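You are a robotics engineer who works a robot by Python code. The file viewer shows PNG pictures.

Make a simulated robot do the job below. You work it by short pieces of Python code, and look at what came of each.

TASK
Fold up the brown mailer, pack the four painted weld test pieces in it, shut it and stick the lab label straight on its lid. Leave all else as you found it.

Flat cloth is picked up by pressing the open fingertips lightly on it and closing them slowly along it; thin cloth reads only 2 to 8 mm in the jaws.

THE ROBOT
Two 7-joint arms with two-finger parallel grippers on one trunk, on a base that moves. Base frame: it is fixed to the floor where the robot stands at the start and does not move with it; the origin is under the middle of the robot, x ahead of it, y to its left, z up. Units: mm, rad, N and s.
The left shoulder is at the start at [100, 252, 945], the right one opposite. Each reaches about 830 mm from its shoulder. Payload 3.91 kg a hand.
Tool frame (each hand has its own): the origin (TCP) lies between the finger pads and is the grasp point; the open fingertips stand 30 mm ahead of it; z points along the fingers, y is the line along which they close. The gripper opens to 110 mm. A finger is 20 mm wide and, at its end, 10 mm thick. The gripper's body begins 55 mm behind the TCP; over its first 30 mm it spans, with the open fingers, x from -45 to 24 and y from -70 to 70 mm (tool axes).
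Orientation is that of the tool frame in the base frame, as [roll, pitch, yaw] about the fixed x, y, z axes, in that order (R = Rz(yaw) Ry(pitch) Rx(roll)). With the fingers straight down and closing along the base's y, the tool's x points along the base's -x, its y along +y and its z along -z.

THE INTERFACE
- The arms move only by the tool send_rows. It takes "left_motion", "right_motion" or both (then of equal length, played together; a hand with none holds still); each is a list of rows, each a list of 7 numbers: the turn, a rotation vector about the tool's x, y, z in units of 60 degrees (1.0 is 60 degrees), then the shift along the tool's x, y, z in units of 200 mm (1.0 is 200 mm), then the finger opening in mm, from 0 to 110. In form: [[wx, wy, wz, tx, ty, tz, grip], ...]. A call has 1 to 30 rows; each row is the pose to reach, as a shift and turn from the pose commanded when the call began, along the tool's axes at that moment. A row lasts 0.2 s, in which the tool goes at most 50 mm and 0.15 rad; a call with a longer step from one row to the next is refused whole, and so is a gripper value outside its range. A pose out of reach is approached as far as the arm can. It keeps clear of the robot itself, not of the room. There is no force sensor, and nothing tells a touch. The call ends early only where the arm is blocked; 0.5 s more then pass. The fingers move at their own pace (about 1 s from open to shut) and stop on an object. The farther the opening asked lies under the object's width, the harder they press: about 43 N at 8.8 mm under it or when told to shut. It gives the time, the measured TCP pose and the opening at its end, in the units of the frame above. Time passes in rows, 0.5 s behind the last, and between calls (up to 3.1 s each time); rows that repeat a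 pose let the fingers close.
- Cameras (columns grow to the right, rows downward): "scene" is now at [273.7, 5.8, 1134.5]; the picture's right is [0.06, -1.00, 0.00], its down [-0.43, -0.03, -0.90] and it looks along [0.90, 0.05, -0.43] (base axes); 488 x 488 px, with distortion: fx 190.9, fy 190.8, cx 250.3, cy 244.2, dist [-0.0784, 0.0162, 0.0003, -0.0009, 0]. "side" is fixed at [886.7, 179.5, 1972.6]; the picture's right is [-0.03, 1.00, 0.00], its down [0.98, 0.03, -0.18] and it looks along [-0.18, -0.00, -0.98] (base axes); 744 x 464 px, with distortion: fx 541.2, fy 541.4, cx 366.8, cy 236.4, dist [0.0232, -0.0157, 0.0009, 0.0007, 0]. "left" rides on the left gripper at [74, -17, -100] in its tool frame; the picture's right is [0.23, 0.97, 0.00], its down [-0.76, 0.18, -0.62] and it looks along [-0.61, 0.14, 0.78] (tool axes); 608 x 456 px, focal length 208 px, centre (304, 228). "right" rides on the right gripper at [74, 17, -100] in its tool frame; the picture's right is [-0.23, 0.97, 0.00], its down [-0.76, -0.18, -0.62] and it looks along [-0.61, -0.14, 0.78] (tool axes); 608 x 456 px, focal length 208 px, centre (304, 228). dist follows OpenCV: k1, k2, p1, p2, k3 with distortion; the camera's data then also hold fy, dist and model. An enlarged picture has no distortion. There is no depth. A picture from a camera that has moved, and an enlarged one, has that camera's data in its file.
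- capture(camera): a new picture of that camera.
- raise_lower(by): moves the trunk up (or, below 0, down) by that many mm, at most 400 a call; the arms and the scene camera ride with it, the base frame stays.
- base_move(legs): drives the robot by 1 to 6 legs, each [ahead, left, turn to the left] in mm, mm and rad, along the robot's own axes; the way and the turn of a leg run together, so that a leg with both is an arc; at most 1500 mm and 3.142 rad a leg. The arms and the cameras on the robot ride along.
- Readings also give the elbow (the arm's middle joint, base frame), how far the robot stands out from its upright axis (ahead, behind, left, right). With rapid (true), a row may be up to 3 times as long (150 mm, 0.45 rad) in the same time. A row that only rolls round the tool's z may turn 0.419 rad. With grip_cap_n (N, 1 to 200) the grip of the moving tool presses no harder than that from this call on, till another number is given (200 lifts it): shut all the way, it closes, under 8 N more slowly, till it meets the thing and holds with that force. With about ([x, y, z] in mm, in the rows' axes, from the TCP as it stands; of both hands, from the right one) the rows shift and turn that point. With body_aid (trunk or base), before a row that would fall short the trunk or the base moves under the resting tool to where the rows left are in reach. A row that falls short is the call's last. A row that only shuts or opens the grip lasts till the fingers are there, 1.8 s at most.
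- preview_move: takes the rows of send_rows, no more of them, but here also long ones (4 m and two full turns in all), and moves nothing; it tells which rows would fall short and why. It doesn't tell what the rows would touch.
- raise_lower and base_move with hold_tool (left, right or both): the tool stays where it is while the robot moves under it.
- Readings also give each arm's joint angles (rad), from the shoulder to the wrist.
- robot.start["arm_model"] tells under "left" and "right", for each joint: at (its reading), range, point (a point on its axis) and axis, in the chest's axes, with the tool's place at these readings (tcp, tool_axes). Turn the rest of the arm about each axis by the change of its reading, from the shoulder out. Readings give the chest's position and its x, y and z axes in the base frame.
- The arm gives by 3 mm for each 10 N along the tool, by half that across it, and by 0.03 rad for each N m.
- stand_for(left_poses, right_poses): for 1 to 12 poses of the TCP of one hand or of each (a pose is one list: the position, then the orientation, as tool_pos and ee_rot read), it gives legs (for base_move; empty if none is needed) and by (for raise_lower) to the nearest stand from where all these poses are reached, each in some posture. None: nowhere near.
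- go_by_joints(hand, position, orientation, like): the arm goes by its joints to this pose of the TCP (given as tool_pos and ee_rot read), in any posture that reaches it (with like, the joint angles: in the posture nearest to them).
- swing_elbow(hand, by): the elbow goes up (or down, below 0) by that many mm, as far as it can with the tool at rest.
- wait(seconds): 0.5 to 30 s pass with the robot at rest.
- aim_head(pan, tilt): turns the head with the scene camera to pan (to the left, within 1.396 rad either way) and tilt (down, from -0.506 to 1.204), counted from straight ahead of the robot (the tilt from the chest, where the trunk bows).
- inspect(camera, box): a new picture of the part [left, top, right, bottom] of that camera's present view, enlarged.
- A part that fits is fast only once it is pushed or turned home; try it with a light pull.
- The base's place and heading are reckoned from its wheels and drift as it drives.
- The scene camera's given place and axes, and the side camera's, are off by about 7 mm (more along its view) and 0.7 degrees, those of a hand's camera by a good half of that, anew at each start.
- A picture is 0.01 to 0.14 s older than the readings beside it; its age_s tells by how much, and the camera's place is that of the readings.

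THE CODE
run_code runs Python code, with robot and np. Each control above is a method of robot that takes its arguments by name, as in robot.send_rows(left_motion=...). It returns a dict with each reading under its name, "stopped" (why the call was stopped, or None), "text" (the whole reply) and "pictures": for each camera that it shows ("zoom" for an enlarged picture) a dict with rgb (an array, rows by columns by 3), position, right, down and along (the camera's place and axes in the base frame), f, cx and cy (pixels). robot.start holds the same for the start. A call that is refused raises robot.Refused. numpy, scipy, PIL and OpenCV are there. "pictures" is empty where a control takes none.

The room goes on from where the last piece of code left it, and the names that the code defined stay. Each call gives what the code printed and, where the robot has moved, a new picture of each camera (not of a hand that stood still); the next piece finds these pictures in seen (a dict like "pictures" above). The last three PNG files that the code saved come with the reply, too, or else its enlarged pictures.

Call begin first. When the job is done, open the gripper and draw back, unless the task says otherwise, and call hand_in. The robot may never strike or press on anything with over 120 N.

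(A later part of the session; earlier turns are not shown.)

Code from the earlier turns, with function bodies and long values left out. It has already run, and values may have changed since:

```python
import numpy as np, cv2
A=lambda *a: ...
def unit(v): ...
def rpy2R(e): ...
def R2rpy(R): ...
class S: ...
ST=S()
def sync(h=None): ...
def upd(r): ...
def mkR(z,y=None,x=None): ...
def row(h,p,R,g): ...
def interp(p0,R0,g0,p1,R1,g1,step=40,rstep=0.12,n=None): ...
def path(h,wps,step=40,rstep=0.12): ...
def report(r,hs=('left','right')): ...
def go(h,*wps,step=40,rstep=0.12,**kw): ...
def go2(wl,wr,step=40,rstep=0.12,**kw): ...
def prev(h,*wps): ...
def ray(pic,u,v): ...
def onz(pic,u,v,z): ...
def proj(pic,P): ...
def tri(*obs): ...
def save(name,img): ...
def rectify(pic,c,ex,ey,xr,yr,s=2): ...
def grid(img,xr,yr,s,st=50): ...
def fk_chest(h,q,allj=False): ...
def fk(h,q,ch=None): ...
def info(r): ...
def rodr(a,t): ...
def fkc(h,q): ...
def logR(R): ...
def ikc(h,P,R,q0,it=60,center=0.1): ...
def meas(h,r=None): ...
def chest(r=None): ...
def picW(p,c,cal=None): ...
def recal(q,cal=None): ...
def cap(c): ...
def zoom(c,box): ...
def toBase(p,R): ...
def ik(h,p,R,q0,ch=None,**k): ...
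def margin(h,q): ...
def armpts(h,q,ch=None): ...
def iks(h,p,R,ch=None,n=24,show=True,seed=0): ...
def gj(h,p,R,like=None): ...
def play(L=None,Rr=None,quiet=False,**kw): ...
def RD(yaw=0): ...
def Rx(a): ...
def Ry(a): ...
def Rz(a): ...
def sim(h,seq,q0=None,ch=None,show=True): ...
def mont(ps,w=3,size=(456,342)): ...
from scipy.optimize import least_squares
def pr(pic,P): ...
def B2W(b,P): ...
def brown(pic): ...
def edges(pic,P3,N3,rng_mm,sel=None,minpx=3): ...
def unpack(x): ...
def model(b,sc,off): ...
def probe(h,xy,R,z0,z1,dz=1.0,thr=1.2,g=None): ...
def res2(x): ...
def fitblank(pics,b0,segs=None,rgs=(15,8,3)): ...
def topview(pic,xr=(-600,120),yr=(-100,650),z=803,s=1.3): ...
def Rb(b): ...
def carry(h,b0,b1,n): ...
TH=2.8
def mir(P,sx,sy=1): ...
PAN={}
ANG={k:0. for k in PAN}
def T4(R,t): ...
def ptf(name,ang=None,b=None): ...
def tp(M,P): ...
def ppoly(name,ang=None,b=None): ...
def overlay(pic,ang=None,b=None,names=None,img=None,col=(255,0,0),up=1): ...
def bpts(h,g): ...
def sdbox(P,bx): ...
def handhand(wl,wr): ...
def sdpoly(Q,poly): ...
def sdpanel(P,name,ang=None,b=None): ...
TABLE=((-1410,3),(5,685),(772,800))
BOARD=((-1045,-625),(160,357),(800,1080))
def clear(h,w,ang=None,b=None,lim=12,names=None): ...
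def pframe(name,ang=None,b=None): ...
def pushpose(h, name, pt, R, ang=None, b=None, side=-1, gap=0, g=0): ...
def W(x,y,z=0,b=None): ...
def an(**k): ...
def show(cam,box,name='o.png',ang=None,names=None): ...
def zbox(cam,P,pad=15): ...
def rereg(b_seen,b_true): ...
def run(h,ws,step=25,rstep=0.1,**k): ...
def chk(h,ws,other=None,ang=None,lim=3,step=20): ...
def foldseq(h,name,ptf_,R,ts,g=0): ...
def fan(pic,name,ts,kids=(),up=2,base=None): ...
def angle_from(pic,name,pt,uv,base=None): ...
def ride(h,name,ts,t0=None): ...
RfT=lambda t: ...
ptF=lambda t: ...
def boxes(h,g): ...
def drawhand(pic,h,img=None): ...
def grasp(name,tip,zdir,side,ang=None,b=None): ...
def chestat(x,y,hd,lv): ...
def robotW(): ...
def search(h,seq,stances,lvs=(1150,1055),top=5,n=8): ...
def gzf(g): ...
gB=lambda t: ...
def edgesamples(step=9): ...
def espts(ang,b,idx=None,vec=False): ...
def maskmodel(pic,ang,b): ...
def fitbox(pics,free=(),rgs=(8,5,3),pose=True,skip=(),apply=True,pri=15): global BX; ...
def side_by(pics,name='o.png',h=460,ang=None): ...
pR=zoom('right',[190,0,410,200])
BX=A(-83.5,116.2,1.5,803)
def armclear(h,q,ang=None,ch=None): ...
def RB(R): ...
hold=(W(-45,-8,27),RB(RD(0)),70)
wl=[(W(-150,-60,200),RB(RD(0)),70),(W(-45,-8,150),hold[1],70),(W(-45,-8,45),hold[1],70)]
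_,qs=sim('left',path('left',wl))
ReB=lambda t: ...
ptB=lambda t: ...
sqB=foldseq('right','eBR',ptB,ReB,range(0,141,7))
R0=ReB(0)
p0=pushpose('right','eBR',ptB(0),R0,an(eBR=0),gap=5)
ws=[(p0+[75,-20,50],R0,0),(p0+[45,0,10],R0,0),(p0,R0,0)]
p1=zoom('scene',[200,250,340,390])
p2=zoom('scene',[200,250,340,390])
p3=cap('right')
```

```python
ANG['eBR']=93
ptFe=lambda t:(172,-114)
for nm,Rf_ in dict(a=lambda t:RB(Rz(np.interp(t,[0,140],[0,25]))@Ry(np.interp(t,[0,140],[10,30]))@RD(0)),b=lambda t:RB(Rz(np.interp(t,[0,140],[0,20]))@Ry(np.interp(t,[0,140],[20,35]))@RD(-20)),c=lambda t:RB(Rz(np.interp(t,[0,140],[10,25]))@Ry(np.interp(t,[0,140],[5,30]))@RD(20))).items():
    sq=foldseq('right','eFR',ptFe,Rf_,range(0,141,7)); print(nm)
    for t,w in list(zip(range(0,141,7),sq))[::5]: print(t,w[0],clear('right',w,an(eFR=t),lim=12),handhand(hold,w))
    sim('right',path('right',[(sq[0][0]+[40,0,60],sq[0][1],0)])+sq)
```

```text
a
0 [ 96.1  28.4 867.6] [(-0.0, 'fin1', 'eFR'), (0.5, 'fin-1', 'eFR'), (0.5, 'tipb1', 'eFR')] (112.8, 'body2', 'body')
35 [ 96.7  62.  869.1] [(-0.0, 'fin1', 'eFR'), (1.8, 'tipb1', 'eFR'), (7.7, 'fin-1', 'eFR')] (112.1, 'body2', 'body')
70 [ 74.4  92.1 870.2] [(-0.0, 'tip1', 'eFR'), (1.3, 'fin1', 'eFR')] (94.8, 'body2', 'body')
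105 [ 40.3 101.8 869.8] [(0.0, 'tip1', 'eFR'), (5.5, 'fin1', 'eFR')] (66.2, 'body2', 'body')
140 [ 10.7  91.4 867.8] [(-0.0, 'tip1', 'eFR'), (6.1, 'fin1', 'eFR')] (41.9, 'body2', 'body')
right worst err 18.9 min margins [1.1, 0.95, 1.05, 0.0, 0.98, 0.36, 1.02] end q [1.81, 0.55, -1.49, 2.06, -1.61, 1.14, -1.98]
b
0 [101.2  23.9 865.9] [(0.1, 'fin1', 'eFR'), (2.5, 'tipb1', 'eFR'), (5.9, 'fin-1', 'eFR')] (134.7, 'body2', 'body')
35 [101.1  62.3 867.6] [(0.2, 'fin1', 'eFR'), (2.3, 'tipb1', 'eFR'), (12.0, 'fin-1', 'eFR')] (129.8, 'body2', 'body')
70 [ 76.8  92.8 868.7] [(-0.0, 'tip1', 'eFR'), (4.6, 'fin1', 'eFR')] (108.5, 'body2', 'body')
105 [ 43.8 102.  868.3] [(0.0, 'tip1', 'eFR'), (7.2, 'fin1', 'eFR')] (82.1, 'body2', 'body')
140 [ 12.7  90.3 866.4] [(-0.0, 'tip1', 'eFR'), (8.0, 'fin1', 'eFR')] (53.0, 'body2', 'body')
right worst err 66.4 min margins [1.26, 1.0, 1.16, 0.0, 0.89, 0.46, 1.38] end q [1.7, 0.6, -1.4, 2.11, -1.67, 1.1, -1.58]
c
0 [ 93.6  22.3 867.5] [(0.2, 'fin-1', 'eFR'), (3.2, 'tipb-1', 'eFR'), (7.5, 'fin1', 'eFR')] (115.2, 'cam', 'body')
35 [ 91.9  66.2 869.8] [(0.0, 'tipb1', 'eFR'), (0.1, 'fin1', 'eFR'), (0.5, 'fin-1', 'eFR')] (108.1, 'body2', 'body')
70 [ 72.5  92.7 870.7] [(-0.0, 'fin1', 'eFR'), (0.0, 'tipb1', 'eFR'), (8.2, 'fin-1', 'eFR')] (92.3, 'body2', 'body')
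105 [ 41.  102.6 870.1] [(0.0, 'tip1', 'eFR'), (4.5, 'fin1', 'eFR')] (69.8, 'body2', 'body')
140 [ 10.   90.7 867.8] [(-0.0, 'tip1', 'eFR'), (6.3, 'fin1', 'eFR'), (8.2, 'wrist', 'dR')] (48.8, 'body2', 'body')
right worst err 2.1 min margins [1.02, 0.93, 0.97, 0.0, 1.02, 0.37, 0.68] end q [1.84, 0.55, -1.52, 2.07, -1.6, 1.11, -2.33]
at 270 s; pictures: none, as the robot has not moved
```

```python
ReF=lambda t:RB(Rz(np.interp(t,[0,140],[0,22]))@Ry(np.interp(t,[0,35,140],[0,8,30]))@RD(0))
sq=foldseq('right','eFR',ptFe,ReF,range(7,141,7))
R0=ReF(0); p0=pushpose('right','eFR',ptFe(0),R0,an(eFR=0),gap=6)
ws=[(W(205,-10,75),RB(Ry(12)@RD(0)),0),(W(218,-60,70),R0,0),(W(218,-98,68),R0,0),(p0,R0,0)]; chk('right',ws,lim=10); r=prev('right',*ws)
if 'every row' in r['text']:
    run('right',ws,step=15)
    play(None,sq+[sq[-1]])
    play(None,foldseq('right','eFR',ptFe,ReF,range(132,60,-10)))
    go('right',(W(200,-20,110),RB(Ry(20)@RD(0))),step=20)
    p2=zoom('scene',[210,290,320,400]); p3=zoom('left',[0,0,240,300])
    save('o.png',np.hstack([fan(p2,'eFR',[80,90,100],up=1)[:456],fan(p3,'eFR',[80,90,100],up=1)]))
```

```text
right worst err 0.0 min margins [0.95, 0.86, 0.89, 0.03, 0.99, 0.36, 1.26] end q [2.01, 0.46, -1.67, 2.38, -1.72, 1.53, -1.07]
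  near: {('fin1', 'eFR'): 9.1} hands: (100.4, 'body2', 'body')
every row is in reach
t=273.5 stopped=None
  right: p=[ 91.2  21.2 869. ] err=[ 0.1 -1.1  1.3] rerr=[ 0.5 -0.1  0.1] gap=0.0 q=[1.799, 0.457, -1.485, 2.382, -1.784, 1.73, -1.107]
t=277.8 stopped=None
  right: p=[ 13.   91.7 867.9] err=[1.9 0.9 0.1] rerr=[0.2 0.1 0. ] gap=0.0 q=[1.649, 0.545, -1.321, 2.091, -1.716, 1.267, -1.927]
t=279.8 stopped=None
  right: p=[ 81.9  83.9 872.4] err=[ 1.3 -1.1  1.6] rerr=[-0.1  0.  -0.1] gap=0.0 q=[1.759, 0.635, -1.388, 2.267, -1.782, 1.489, -1.576]
t=281.0 stopped=None
  right: p=[117.4 100.7 912.2] err=[ 0.4 -0.7  2.2] rerr=[-0.2  0.2  0.1] gap=0.0 q=[1.759, 0.826, -1.26, 2.342, -1.695, 1.417, -1.532]
at 281 s; pictures: scene, right, side, o.png
```

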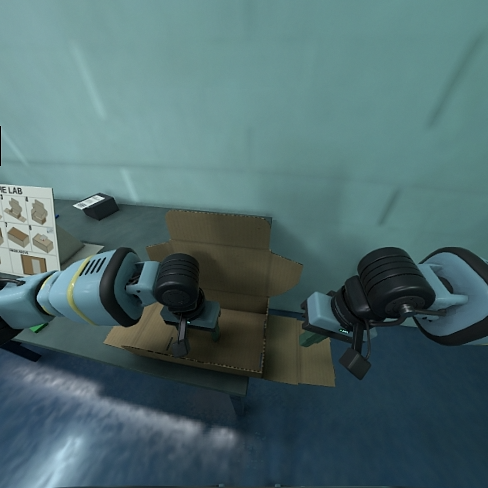

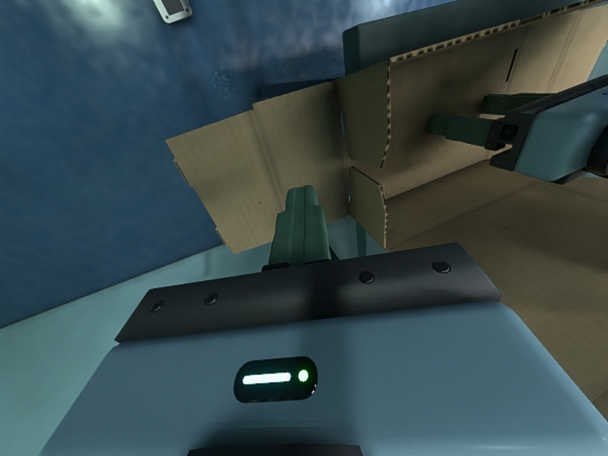

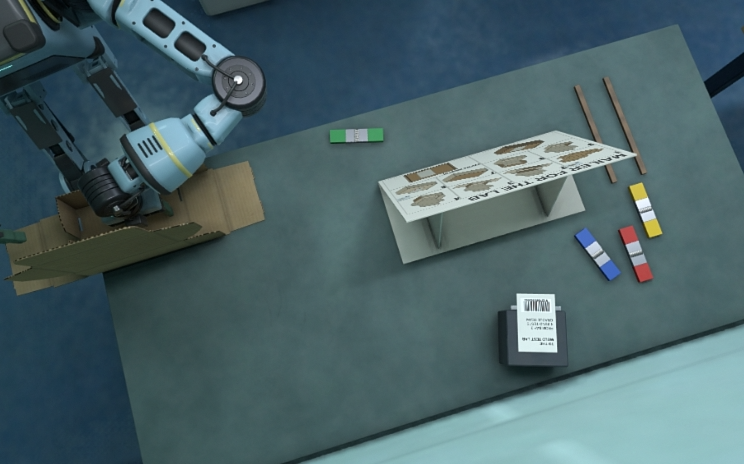

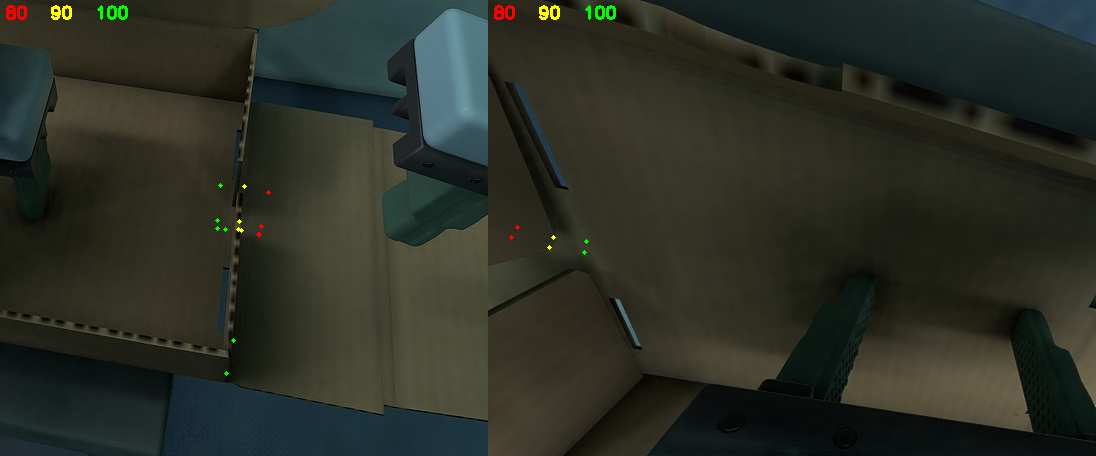

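```python
ANG['eFR']=91.5
def curl(rho=55):
    out=[]; ra=0
    for m in np.r_[np.linspace(0.5,11,8),np.linspace(11.5,25,28)]:
        th=m+max(0,(m-11)/0.39); Mb=m*(1+(78*np.cos(np.radians(2*th))+6.5*np.cos(np.radians(th)))/rho)*146/155
        ra=max(ra,(Mb-11)/0.39); out.append((ra+Mb,th))
    out=np.array(out); tot=out[:,0]+2*out[:,1]
    return lambda T:(float(np.interp(T,np.r_[0,tot],np.r_[0,out[:,0]])),float(np.interp(T,np.r_[0,tot],np.r_[0,out[:,1]])))
cu=curl()
def sang(n,al,th,th2=None): return an(**{'o'+n:al,'b'+n:th,'i'+n:th if th2 is None else th2})
Rs=lambda T:RB(Ry(np.interp(T,[0,100,170],[58,50,35]))@RD(0))
Ts=list(range(0,166,5))
sqS=[(pushpose('right','iR',(257,-12),Rs(T),sang('R',*cu(T))),Rs(T),0) for T in Ts]
for T,w in list(zip(Ts,sqS))[::3]: print(T,np.round(cu(T)),w[0],clear('right',w,sang('R',*cu(T)),lim=8),handhand(hold,w))
R0=Rs(0); p0=pushpose('right','iR',(257,-12),R0,sang('R',-2,-1),gap=5)
ws=[(W(320,-12,60),RB(Ry(45)@RD(0)),0),(p0+[45,0,0],R0,0),(p0,R0,0)]; chk('right',ws,lim=8); sim('right',path('right',ws)+sqS); r=prev('right',*ws)
```

```text
0 [0. 0.] [199.2 111.6 784.5] [(0.2, 'fin1', 'iR')] (249.6, 'fin-1', 'tip1')
15 [8. 3.] [202.5 111.7 820.3] [(0.1, 'fin1', 'iR'), (6.5, 'tipb1', 'iR')] (246.3, 'body', 'tip1')
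30 [19.  6.] [192.9 111.4 862.3] [(-0.0, 'tipb1', 'iR'), (3.1, 'fin1', 'iR')] (228.5, 'body', 'tip1')
45 [31.  7.] [177.8 111.  893.3] [(0.0, 'tip1', 'iR'), (5.5, 'fin1', 'iR')] (211.8, 'body', 'tip1')
60 [43.  9.] [156.5 110.5 919.2] [(-0.0, 'tip1', 'iR')] (191.2, 'body', 'tip1')
75 [55. 10.] [129.5 109.8 939.4] [(-0.0, 'tip1', 'iR')] (166.0, 'body2', 'tip1')
90 [64. 13.] [101.2 109.  951.1] [(0.0, 'tip1', 'iR')] (137.9, 'body2', 'tip1')
105 [70. 18.] [ 76.5 108.4 954.6] [(0.0, 'tip1', 'iR')] (113.6, 'body2', 'tip1')
120 [73. 24.] [ 54.9 107.8 952.1] [(0.0, 'tip1', 'iR')] (92.7, 'body2', 'tip1')
135 [72. 31.] [ 40.6 107.4 943.5] [(0.0, 'tip1', 'iR')] (79.3, 'body2', 'tip1')
150 [68. 41.] [ 35.3 107.3 932.6] [(-0.0, 'tip-1', 'iR')] (74.9, 'body2', 'tip1')
165 [59. 53.] [ 38.7 107.4 917.3] [(0.0, 'tip-1', 'iR')] (77.2, 'body', 'tip1')
right worst err 7.8 min margins [1.25, 1.14, 1.31, 0.13, 1.16, 0.68, 0.0] end q [0.81, 1.17, -0.87, 2.08, -1.24, 0.64, -2.78]
  near: {('fin1', 'iR'): 6.3} hands: (168.3, 'body2', 'body')
right worst err 8.8 min margins [1.3, 1.09, 1.33, 0.13, 1.05, 0.75, 0.0] end q [1.66, 0.69, -1.22, 2.26, -1.81, 1.2, -1.52]
every row is in reach
at 281 s; pictures: scene, side
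```

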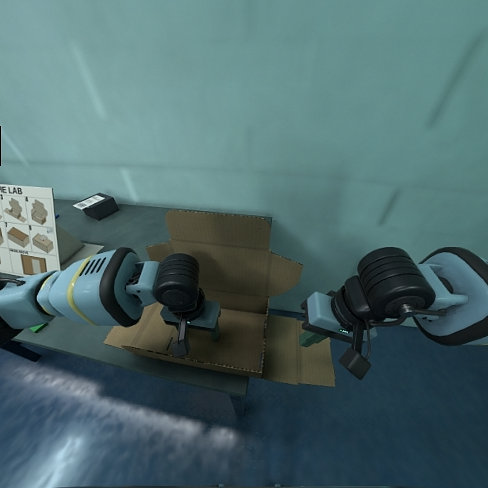

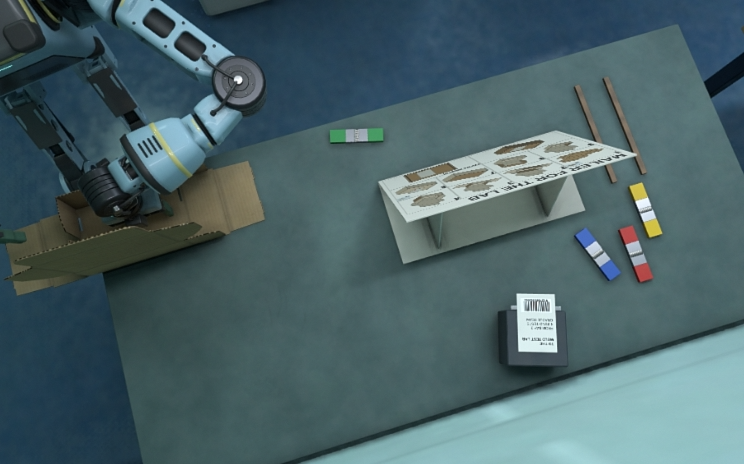

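```python
Rs=lambda T:RB(Ry(np.interp(T,[0,100,170],[58,50,35]))@RD(np.interp(T,[0,80],[-28,0])))
sqS=[(pushpose('right','iR',(257,-12),Rs(T),sang('R',*cu(T))),Rs(T),0) for T in Ts]
R0=Rs(0); p0=pushpose('right','iR',(257,-12),R0,sang('R',-2,-1),gap=5)
ws=[(W(325,-12,60),RB(Ry(45)@RD(-25)),0),(p0+[45,0,0],R0,0),(p0,R0,0)]; chk('right',ws,lim=8); w_,_=sim('right',path('right',ws)+sqS)
if w_<1:
    run('right',ws,step=15); play(None,sqS[:23])
    p=show('scene',[190,230,370,410],ang=sang('R',*cu(110)))
```

```text
right worst err 0.0 min margins [1.25, 1.13, 1.31, 0.14, 1.18, 0.68, 0.37] end q [1.07, 1.22, -1.19, 2.07, -1.1, 0.53, -2.38]
  near: {('fin1', 'iR'): 6.5} hands: (168.1, 'body2', 'body')
right worst err 0.0 min margins [1.24, 1.11, 1.28, 0.14, 1.06, 0.69, 0.37] end q [1.73, 0.71, -1.29, 2.26, -1.8, 1.15, -1.5]
t=285.3 stopped=None
  right: p=[196.4 110.3 766. ] err=[ 0.5 -1.2 -0.3] rerr=[-0.  -0.1 -0.2] gap=0.0 q=[1.176, 1.241, -1.325, 2.079, -1.047, 0.485, -2.417]
t=290.3 stopped=None
  right: p=[ 70.7 105.7 955.7] err=[ 2.1 -2.5  1.2] rerr=[0.2 0.  0. ] gap=0.0 q=[1.733, 0.922, -1.246, 2.354, -1.658, 0.913, -1.625]
at 290 s; pictures: scene, right, side, o.png
```

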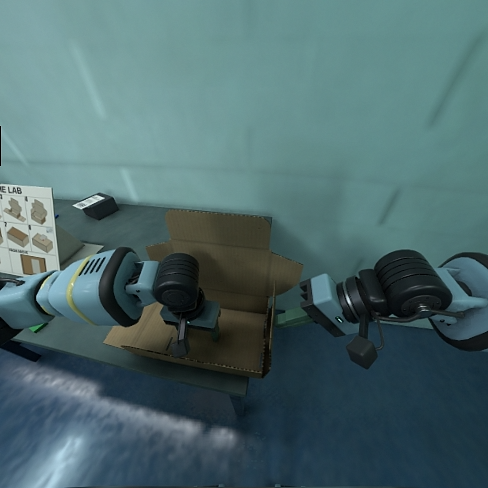

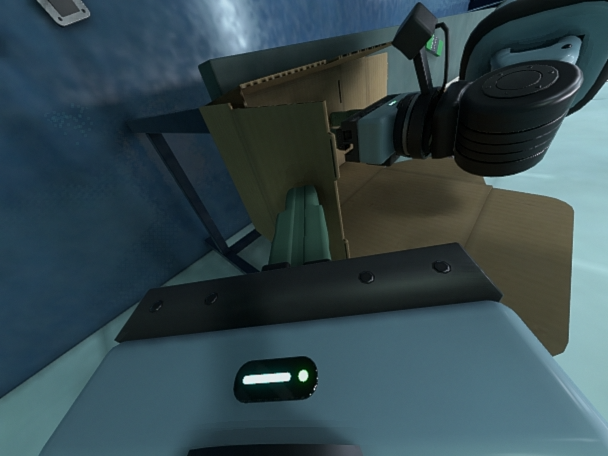

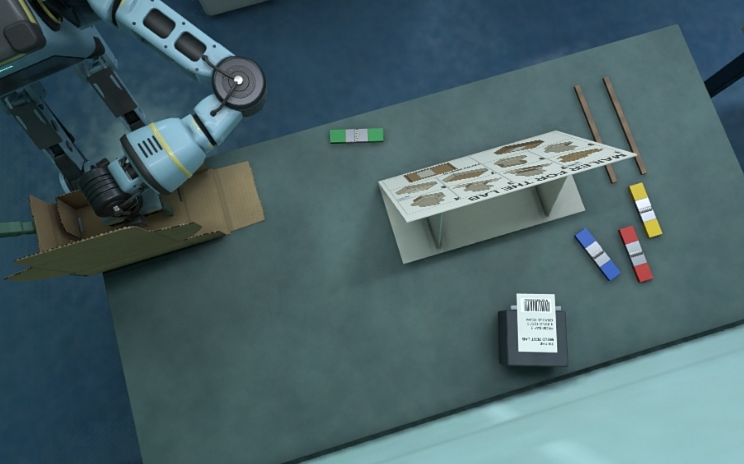

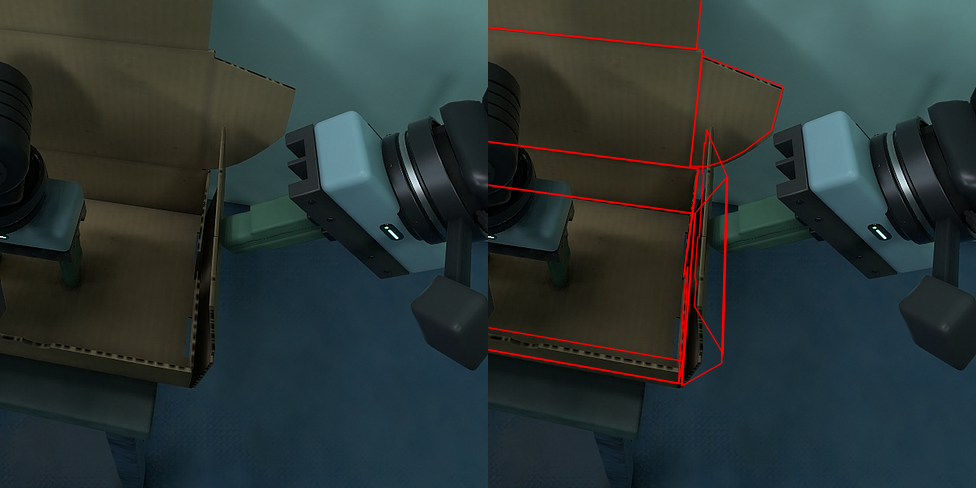

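```python
def fitpts(obs,free,tie=None,apply=True):
    def un(x):
        a=dict(ANG); a.update(dict(zip(free,x)))
        for k,v in (tie or {}).items(): a[k]=a[v]
        return a
    def rs(x):
        a=un(x); return np.concatenate([pr(pic,tp(ptf(n,a),pt))[0]-A(uv) for pic,n,pt,uv in obs])
    s_=least_squares(rs,[ANG[f] for f in free]); a=un(s_.x); print({f:round(float(a[f]),1) for f in free},'res px',s_.fun.round())
    if apply: ANG.update(a)
    return a
pR=cap('right'); ANG.update(oR=80,bR=10,iR=10)
fitpts([(p,'oR',(196,-77.7),(214,362)),(p,'iR',(277,-70.8),(212,306)),(p,'iR',(277,70.8),(224,128)),(pR,'iR',(277,-70.8),(325,101)),(pR,'oR',(196,-77.7),(229,103))],['oR','bR'],{'iR':'bR'})
save('o.png',overlay(pR,names=['oR','bR','iR','eFR','F'],up=2)[:600,300:900])
```

```text
{'oR': 82.7, 'bR': 6.7} res px [-1. -4. -1. -4. -2. -4. -3.  4. -2.  3.]
at 290 s; pictures: o.png
```

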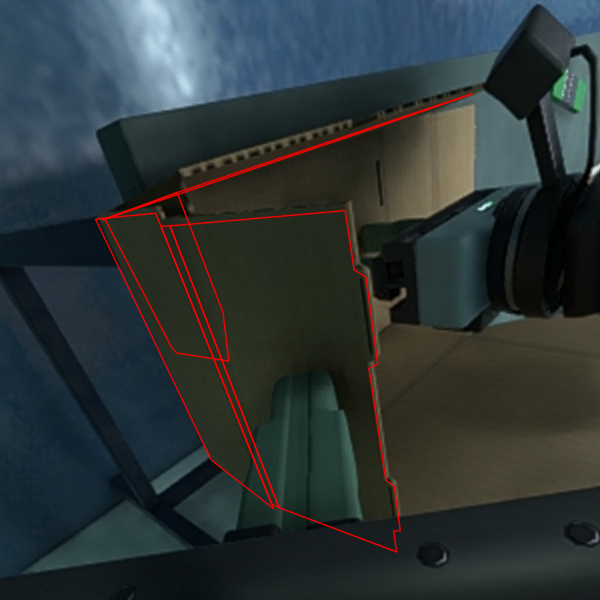

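```python
cv_=[(86,7),(89,9),(90,13),(90,17),(90,21),(90,25),(90,29),(90,33),(90,37),(90,40),(90,43)]
Rs2=lambda th:RB(Ry(np.interp(th,[7,45],[48,25]))@RD(0))
sq=[(pushpose('right','iR',(255,-12),Rs2(th),sang('R',al,th)),Rs2(th),0) for al,th in cv_]
print(handhand(hold,sq[-1]),clear('right',sq[-1],sang('R',90,43),lim=10)); sim('right',sq)
play(None,sq)
p=show('scene',[200,270,330,400],ang=sang('R',90,43)); pR=zoom('right',[180,20,440,220])
save('o2.png',np.hstack([pR['rgb'],overlay(pR,sang('R',90,43),names=['oR','bR','iR','F'])]))
```

```text
(34.1, 'body', 'tip1') [(0.0, 'tip-1', 'iR')]
right worst err 0.0 min margins [1.04, 0.89, 1.12, 0.18, 1.1, 0.77, 1.4] end q [1.93, 0.48, -1.45, 2.12, -1.75, 1.24, -1.37]
t=292.8 stopped=None
  right: p=[ -8.2 104.3 921.5] err=[-0.3 -1.9  2. ] rerr=[-0.2  0.1  0.2] gap=0.0 q=[1.897, 0.483, -1.405, 2.126, -1.759, 1.272, -1.377]
at 293 s; pictures: scene, right, side, o.png, o2.png
```

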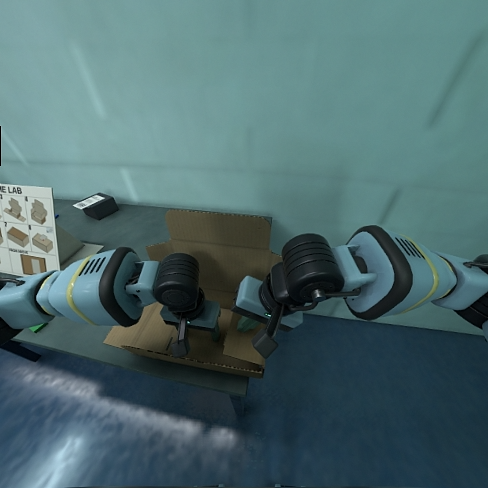

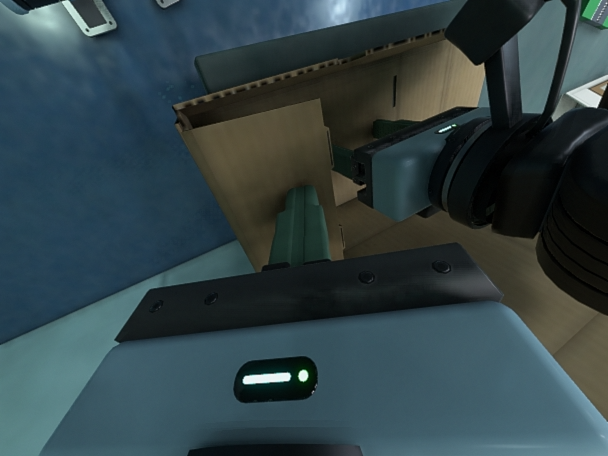

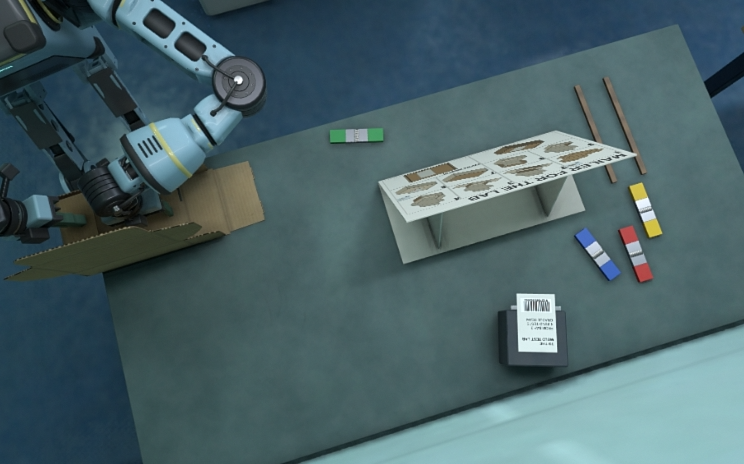

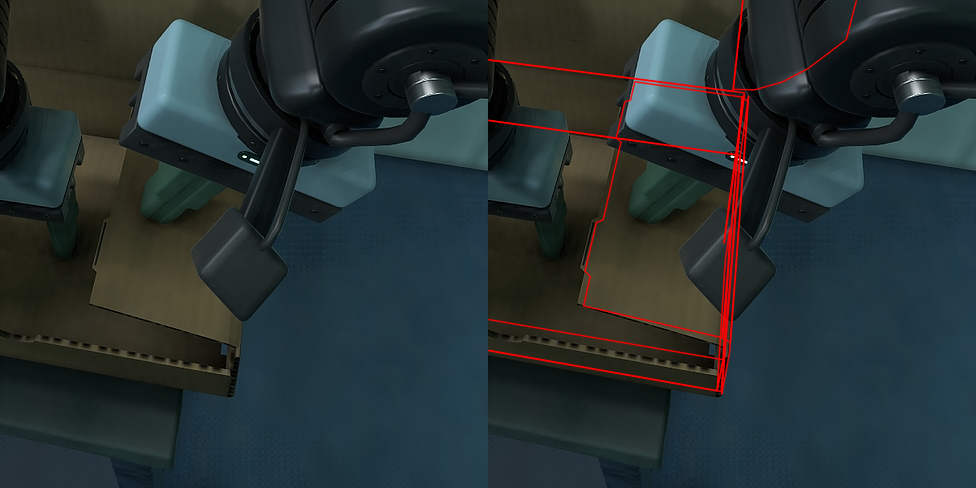

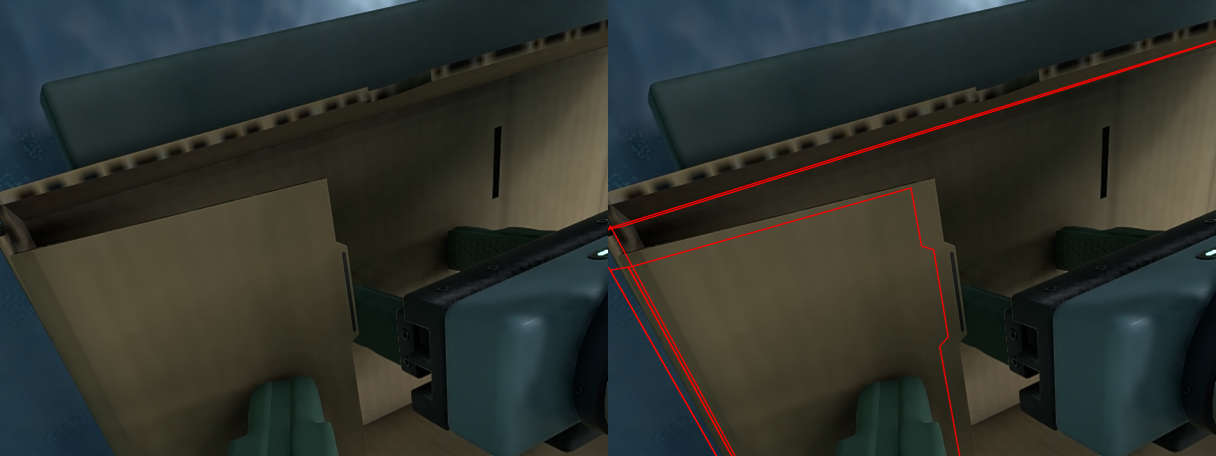

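```python
Rs2=lambda th:RB(Ry(np.interp(th,[7,45,55],[48,25,22]))@RD(0))
sq=[(pushpose('right','iR',(252,-12),Rs2(th),sang('R',90,th)),Rs2(th),0) for th in (46,49,52,52)]
play(None,sq)
pR1=zoom('right',[130,20,430,245])
back=[(90,45),(88,38),(80,32),(70,27),(60,22),(52,17),(45,14)]
play(None,[(pushpose('right','iR',(252,-12),Rs2(th),sang('R',al,th)),Rs2(th),0) for al,th in back])
go('right',(ST.cmd['right'][0]+[40,-20,10],))
pR=cap('right'); p=zoom('scene',[190,240,360,410])
save('o.png',np.hstack([pR1['rgb'],overlay(pR,sang('R',57,25),names=['oR','bR','iR','F'])]))
save('o2.png',np.hstack([p['rgb'],overlay(p,sang('R',57,25))]))
```

```text
t=293.7 stopped=None
  right: p=[ -8.1 105.6 906.9] err=[-0.1 -0.6  1.1] rerr=[0.2 0.4 0.1] gap=0.0 q=[1.911, 0.459, -1.452, 2.107, -1.772, 1.29, -1.365]
t=295.7 stopped=None
  right: p=[139.5 112.3 927.5] err=[ 1.   2.3 -0.4] rerr=[ 0.1 -0.1  0.1] gap=0.0 q=[1.686, 1.141, -1.257, 2.379, -1.525, 0.911, -1.859]
t=296.7 stopped=None
  right: p=[178.   90.7 939.8] err=[-0.4  0.7  1.9] rerr=[ 0. -0.  0.] gap=0.0 q=[1.663, 1.312, -1.213, 2.459, -1.414, 0.897, -1.963]
at 297 s; pictures: scene, right, side, o.png, o2.png
```

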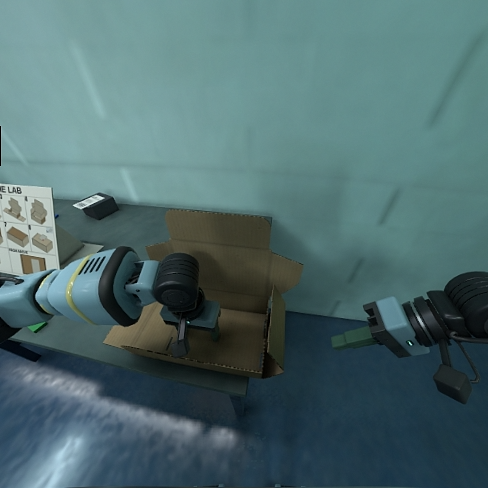

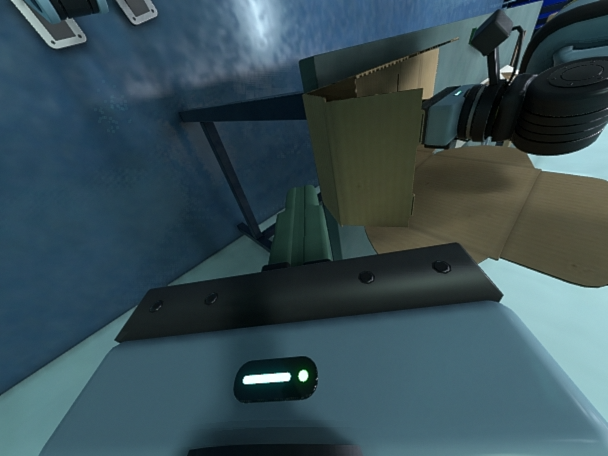

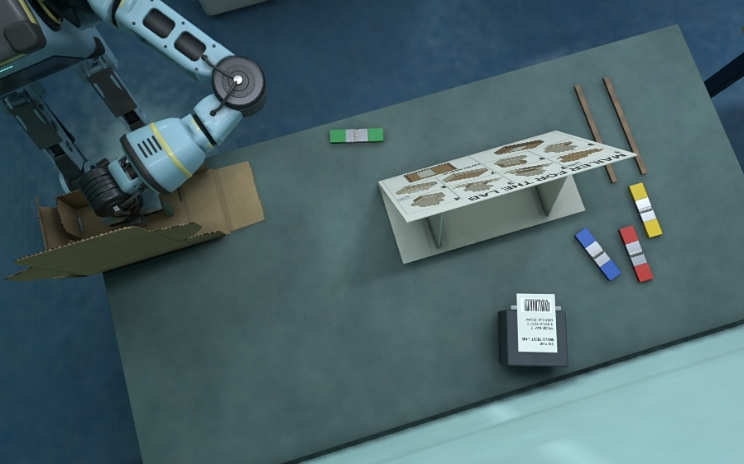

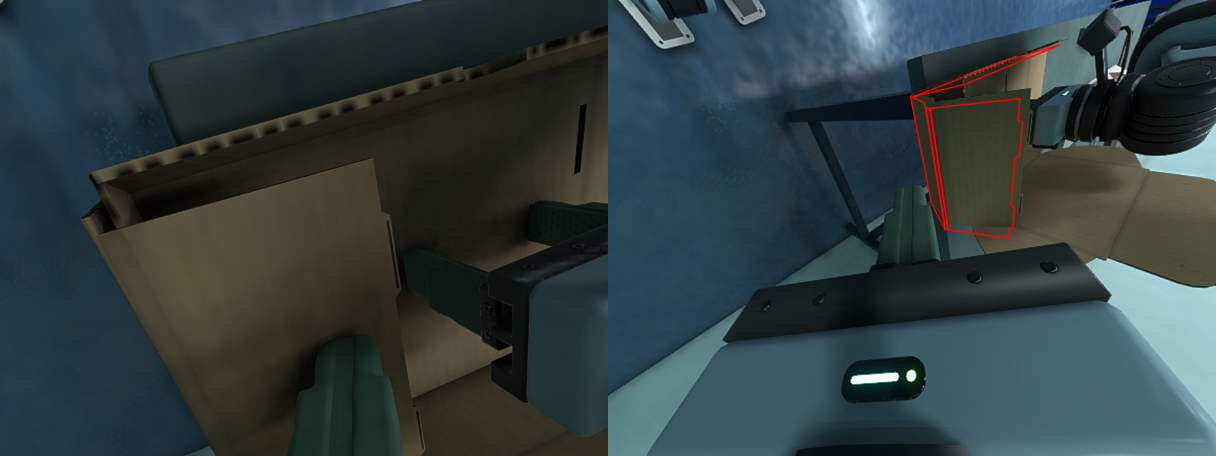

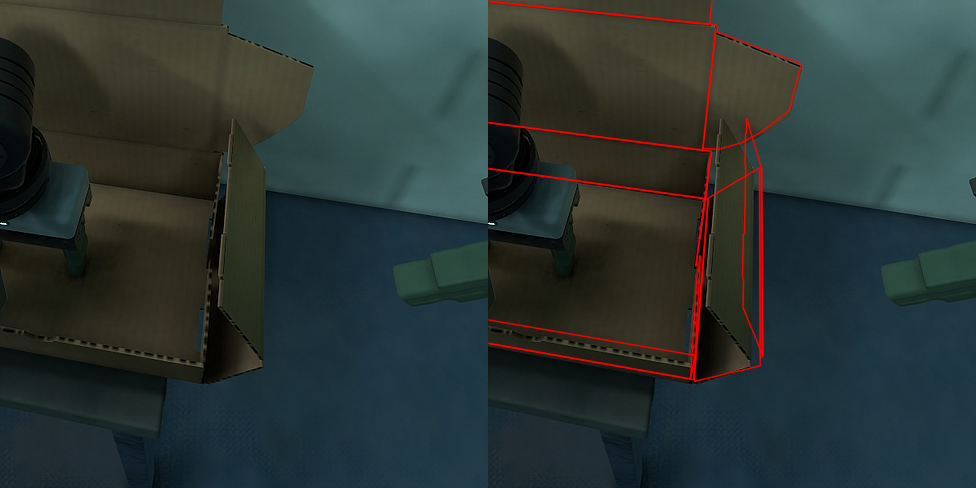

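```python
ANG.update(oR=64,bR=28,iR=28)
pS=zoom('side',[0,130,280,310]); pH=zoom('scene',[90,180,360,420]); pR=zoom('right',[270,10,530,260])
fitpts([(p,'oR',(196,-77.7),(262,366)),(p,'oR',(196,77.7),(265,168)),(p,'iR',(277,-70.8),(219,306)),(p,'iR',(277,70.8),(233,119))],['oR','bR'],{'iR':'bR'})
a1=fitbox([pH],['F','B','lid','oR','iR'],rgs=(5,3),apply=False)
a2=fitbox([pS],['F','B','lid','oR','iR'],rgs=(5,3),apply=False)
a3=fitbox([pR],['F','B','lid','oR','iR'],rgs=(5,3),apply=False)
fitbox([pH,pS,pR],['F','B','lid','oR','iR','eFL','eBL'],rgs=(5,3))
side_by([pH,pS,pR])
```

```text
{'oR': 61.1, 'bR': 29.3} res px [ 3. -3.  1. -3.  0. -2. -1. -1.]
box [-84.1 114.6   1. ] {'F': (83.7, 1.4), 'B': (86.9, 0.6), 'lid': (0.9, 0.8), 'oR': (63.3, 0.3), 'iR': (27.1, 3.1)} n [162] med 0.29
box [-83.5 113.7   1.1] {'F': (87.3, 0.8), 'B': (85.9, 1.4), 'lid': (2.2, 2.0), 'oR': (62.0, 0.3), 'iR': (26.9, 0.7)} n [84] med 0.16
box [-85.5 114.7   1. ] {'F': (83.3, 0.5), 'B': (87.9, 0.7), 'lid': (-1.1, 1.0), 'oR': (62.3, 1.1), 'iR': (29.9, 7.3)} n [90] med 0.52
box [-83.7 114.5   1.1] {'F': (83.3, 0.3), 'B': (87.2, 0.3), 'lid': (0.5, 0.5), 'oR': (63.5, 0.2), 'iR': (23.8, 0.4), 'eFL': (0.0, 0.3), 'eBL': (-0.0, 7.3)} n [169, 90, 91] med 0.48
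at 297 s; pictures: o.png
```

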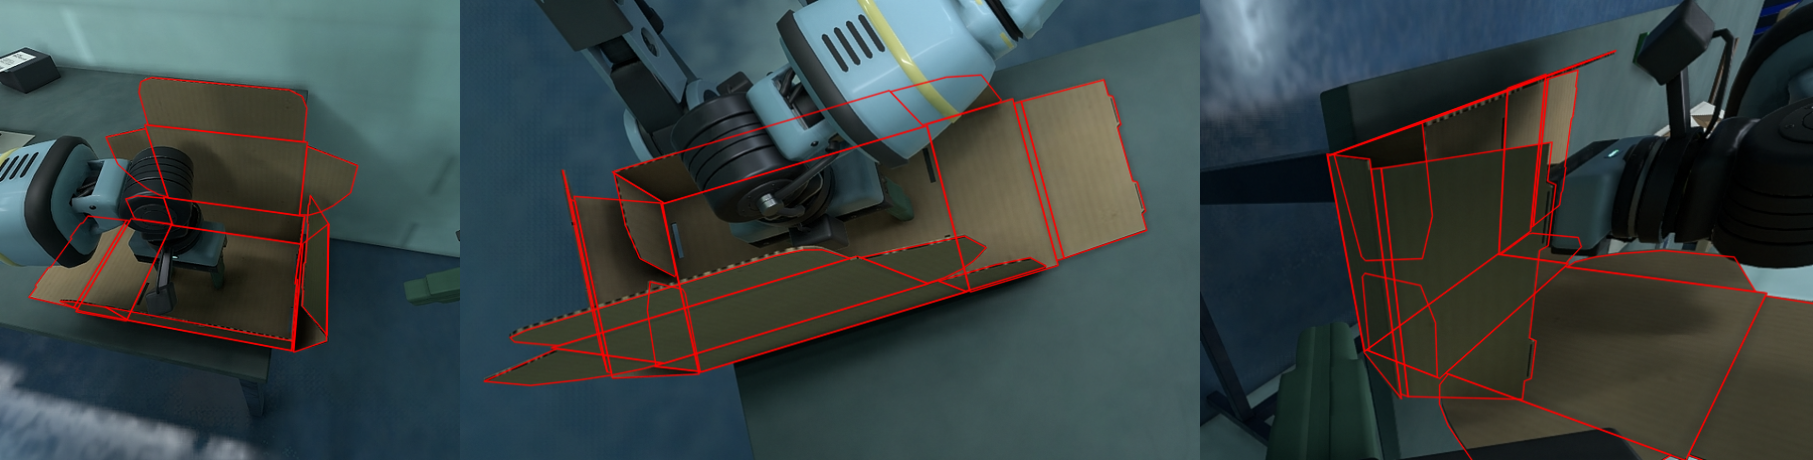

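```python
ANG.update(bR=27,iR=27,oR=62.5)
def fpts(h,s): return np.vstack([v for k,v in bpts(h,0).items() if k in('tip%d'%s,'tipb%d'%s,'fin%d'%s)])
def straddle(h,n,al,th,R,rho,y=-6,marg=2.0,g=None):
    sx=1 if n=='R' else -1; a=sang(n,al,th); out=RB(np.eye(3))@A(sx,0,0)
    so=1 if (R[:,1]@out-R[2,1])>0 else -1      # finger on the outer side
    M=ptf('i'+n,a); m=-M[:3,2]; p=tp(M,((202.5+rho)*sx,y))[0]-30*R[:,2]
    Q=(fpts(h,-so)@R.T+p-M[:3,3])@M[:3,:3]; ins=sdpoly(Q[:,:2],PAN['i'+n][3])<=0.5
    p=p+m*(TH/2-(-Q[ins,2]).min())
    Po=fpts(h,so)@R.T+p; gm=None
    for gg in np.arange(110,0,-0.5):
        if min(sdpanel(Po+so*gg*R[:,1],k+n,a).min() for k in 'ob')<marg: break
        gm=gg
    if g is None: g=gm
    return (p+so*g/2*R[:,1],R,float(g)),gm
sched=[(62,27,46,48),(70,27,46,48),(78,27,46,48),(85,28,46,48),(89,31,46,48),(90,36,45,48),(90,41,44,48),(90,46,42,48),(90,51,38,48),(90,56,33,48),(90,61,28,49),(90,66,22,50),(90,70,17,51),(90,74,13,52),(90,78,9,54),(90,81,6,56),(90,84,3,58),(90,87,0,60)]
Rt=lambda tau:RB(Ry(tau)@RD(0))
sqT=[]; gl=84
for al,th,tau,rho in sched:
    w,gm=straddle('right','R',al,th,Rt(tau),rho)
    if th>44 and gm<=gl-3: gl=gm
    w,_=straddle('right','R',al,th,Rt(tau),rho,g=gl); sqT.append(w)
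    print(al,th,tau,gm,gl,Rz(-BX[2])@(w[0]-W(0,0,0)),[c for c in clear('right',w,sang('R',al,th),lim=6)],handhand(hold,w))
sim('right',sqT)
```

```text
62 27 46 0.5 84 [188.7  -6.  112.2] [(-0.0, 'tip1', 'iR')] (113.7, 'body2', 'tip1')
70 27 46 0.5 84 [170.7  -6.  113. ] [(-0.0, 'tip1', 'iR')] (95.7, 'body2', 'tip1')
78 27 46 0.5 84 [152.9  -6.  111.1] [(0.0, 'tip1', 'iR')] (77.9, 'body2', 'tip1')
85 28 46 60.5 84 [137.   -6.  106.6] [(0.0, 'tip1', 'iR')] (62.0, 'body2', 'tip1')
89 31 46 69.0 84 [126.1  -6.   99.7] [(0.0, 'tip1', 'iR')] (51.0, 'body2', 'tip1')
90 36 45 74.5 84 [120.4  -6.   91.9] [(-0.0, 'tip1', 'iR')] (44.3, 'body', 'tip1')
90 41 44 76.5 84 [117.9  -6.   84.4] [(-0.0, 'tip1', 'iR')] (40.4, 'body', 'tip1')
90 46 42 75.5 75.5 [113.9  -6.   80.3] [(-0.0, 'tip1', 'iR'), (2.0, 'tip-1', 'oR')] (39.0, 'body', 'tip1')
90 51 38 71.0 71.0 [112.7  -6.   76.3] [(-0.0, 'tip1', 'iR'), (2.3, 'tip-1', 'oR')] (39.0, 'body', 'tip1')
90 56 33 64.5 64.5 [111.5  -6.   73.5] [(0.0, 'tip1', 'iR'), (2.3, 'tip-1', 'oR')] (41.7, 'body', 'tip1')
90 61 28 58.5 58.5 [110.4  -6.   70.1] [(0.0, 'tip1', 'iR'), (2.3, 'tip-1', 'oR')] (46.8, 'body', 'tip1')
90 66 22 51.5 51.5 [109.6  -6.   67.4] [(-0.0, 'tip1', 'iR'), (2.3, 'tip-1', 'oR')] (49.5, 'body', 'fin1')
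90 70 17 45.5 45.5 [109.1  -6.   65.1] [(-0.0, 'tip1', 'iR'), (2.1, 'tip-1', 'oR')] (46.6, 'body2', 'body')
90 74 13 39.5 39.5 [109.5  -6.   62.2] [(0.0, 'tip1', 'iR'), (2.1, 'tip-1', 'oR')] (42.1, 'body2', 'body')
90 78 9 33.5 33.5 [110.1  -6.   58.6] [(0.0, 'tip1', 'iR'), (2.1, 'tip-1', 'oR'), (5.8, 'fin-1', 'oR')] (38.1, 'body2', 'body')
90 81 6 29.0 29.0 [111.   -6.   55.5] [(-0.0, 'tip1', 'iR'), (2.4, 'tip-1', 'oR'), (4.9, 'fin-1', 'oR'), (5.0, 'fin1', 'iR')] (35.7, 'body2', 'body')
90 84 3 23.5 23.5 [111.9  -6.   52.6] [(0.0, 'tip1', 'iR'), (2.2, 'tip-1', 'oR'), (3.4, 'fin-1', 'oR'), (3.8, 'fin1', 'iR')] (33.4, 'body2', 'body')
90 87 0 18.0 18.0 [113.3  -6.   49.8] [(0.0, 'tip1', 'iR'), (2.4, 'fin-1', 'oR'), (2.4, 'tip-1', 'oR'), (2.5, 'fin1', 'iR'), (3.8, 'fin-1', 'bR')] (30.9, 'body', 'body')
right worst err 0.0 min margins [0.96, 0.75, 0.89, 0.16, 0.96, 0.53, 1.23] end q [2.01, 0.34, -1.68, 1.98, -1.69, 1.48, -1.35]
at 297 s; pictures: none, as the robot has not moved
```

```python
w0=sqT[0]; ws=[(w0[0]+[35,0,20],w0[1],84),(w0[0]+[8,0,4],w0[1],84)]; chk('right',ws,lim=5); run('right',ws,step=15)
play(None,sqT[:12])
p=show('scene',[200,270,330,400],ang=sang('R',90,66)); pR=zoom('right',[130,20,470,275]); pL=zoom('left',[0,0,300,300])
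save('o2.png',np.hstack([pR['rgb'],pL['rgb']]))
```

```text
right worst err 0.0 min margins [1.31, 1.3, 1.31, 0.08, 1.24, 1.12, 1.07] end q [1.63, 1.06, -1.26, 2.36, -1.63, 0.87, -1.8]
  near: {} hands: (121.7, 'body2', 'tip1')
t=298.3 stopped=None
  right: p=[113.7 112.1 915.1] err=[ 0.6 -0.2 -1.1] rerr=[-0.3 -0.2 -0. ] gap=83.6 q=[1.651, 1.063, -1.286, 2.354, -1.625, 0.86, -1.794]
t=301.1 stopped=None
  right: p=[ 25.  109.7 870.6] err=[-0.9 -1.   3.2] rerr=[ 0.2  0.4 -0. ] gap=49.3 q=[1.798, 0.555, -1.454, 2.149, -1.855, 1.286, -1.421]
at 301 s; pictures: scene, right, side, o.png, o2.png
```

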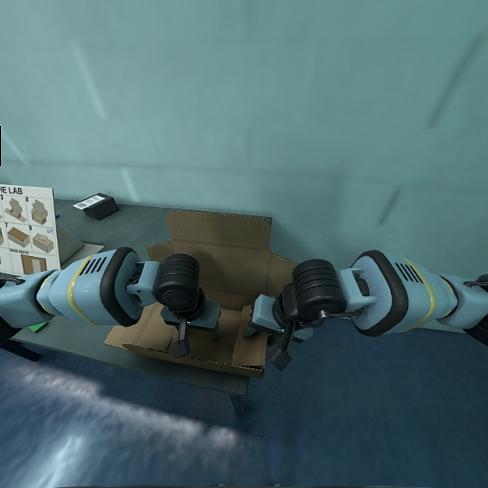

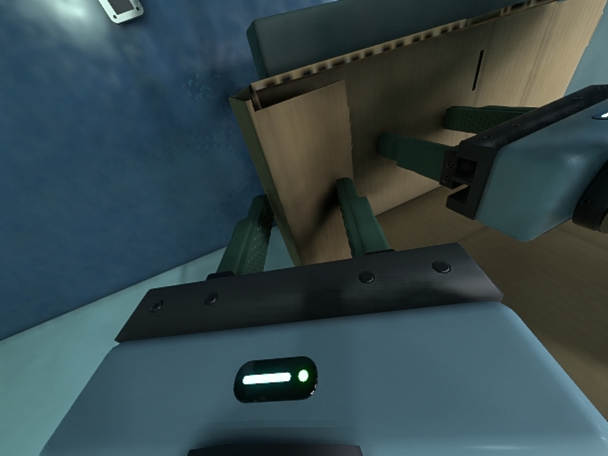

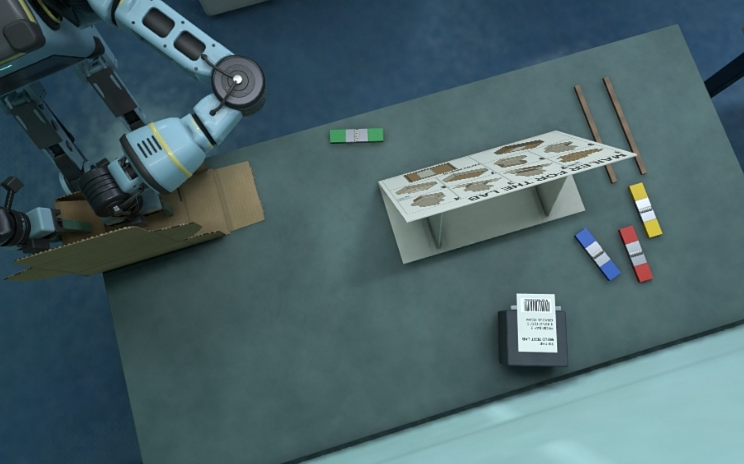

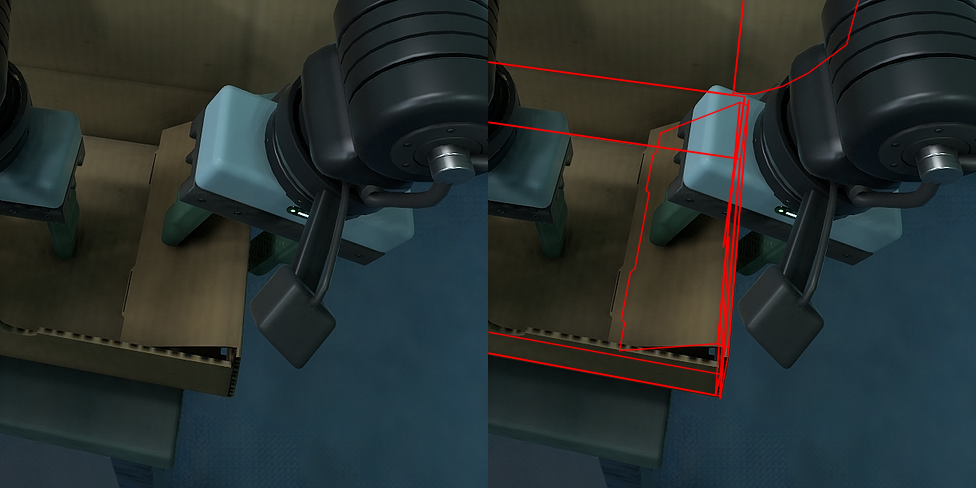

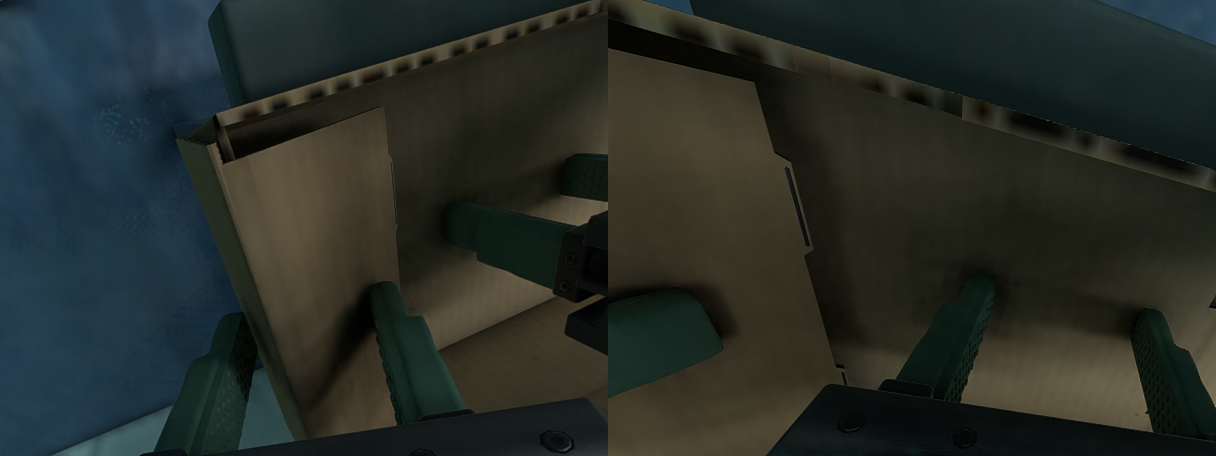

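```python
play(None,sqT[12:])
pL1=zoom('left',[0,20,240,260])
go('right',(W(115.3,-6,47),Rt(0),14,2),(W(115.3,-6,47),Rt(0),0,6))
pL2=zoom('left',[0,20,240,260]); pR=zoom('right',[200,20,420,185])
save('o2.png',np.hstack([pL1['rgb'],pL2['rgb'],pR['rgb']]))
```

```text
t=302.7 stopped=None
  right: p=[ 25.2 109.5 859. ] err=[-4.6 -1.3  9.2] rerr=[ 0.4  1.5 -0. ] gap=23.5 q=[1.92, 0.353, -1.569, 1.991, -1.747, 1.559, -1.356]
t=304.4 stopped=None
  right: p=[ 27.  109.5 859.3] err=[-4.7 -1.3 12.3] rerr=[0.3 1.9 0.1] gap=21.6 q=[1.916, 0.36, -1.567, 1.997, -1.751, 1.553, -1.36]
at 304 s; pictures: scene, right, side, o2.png
```

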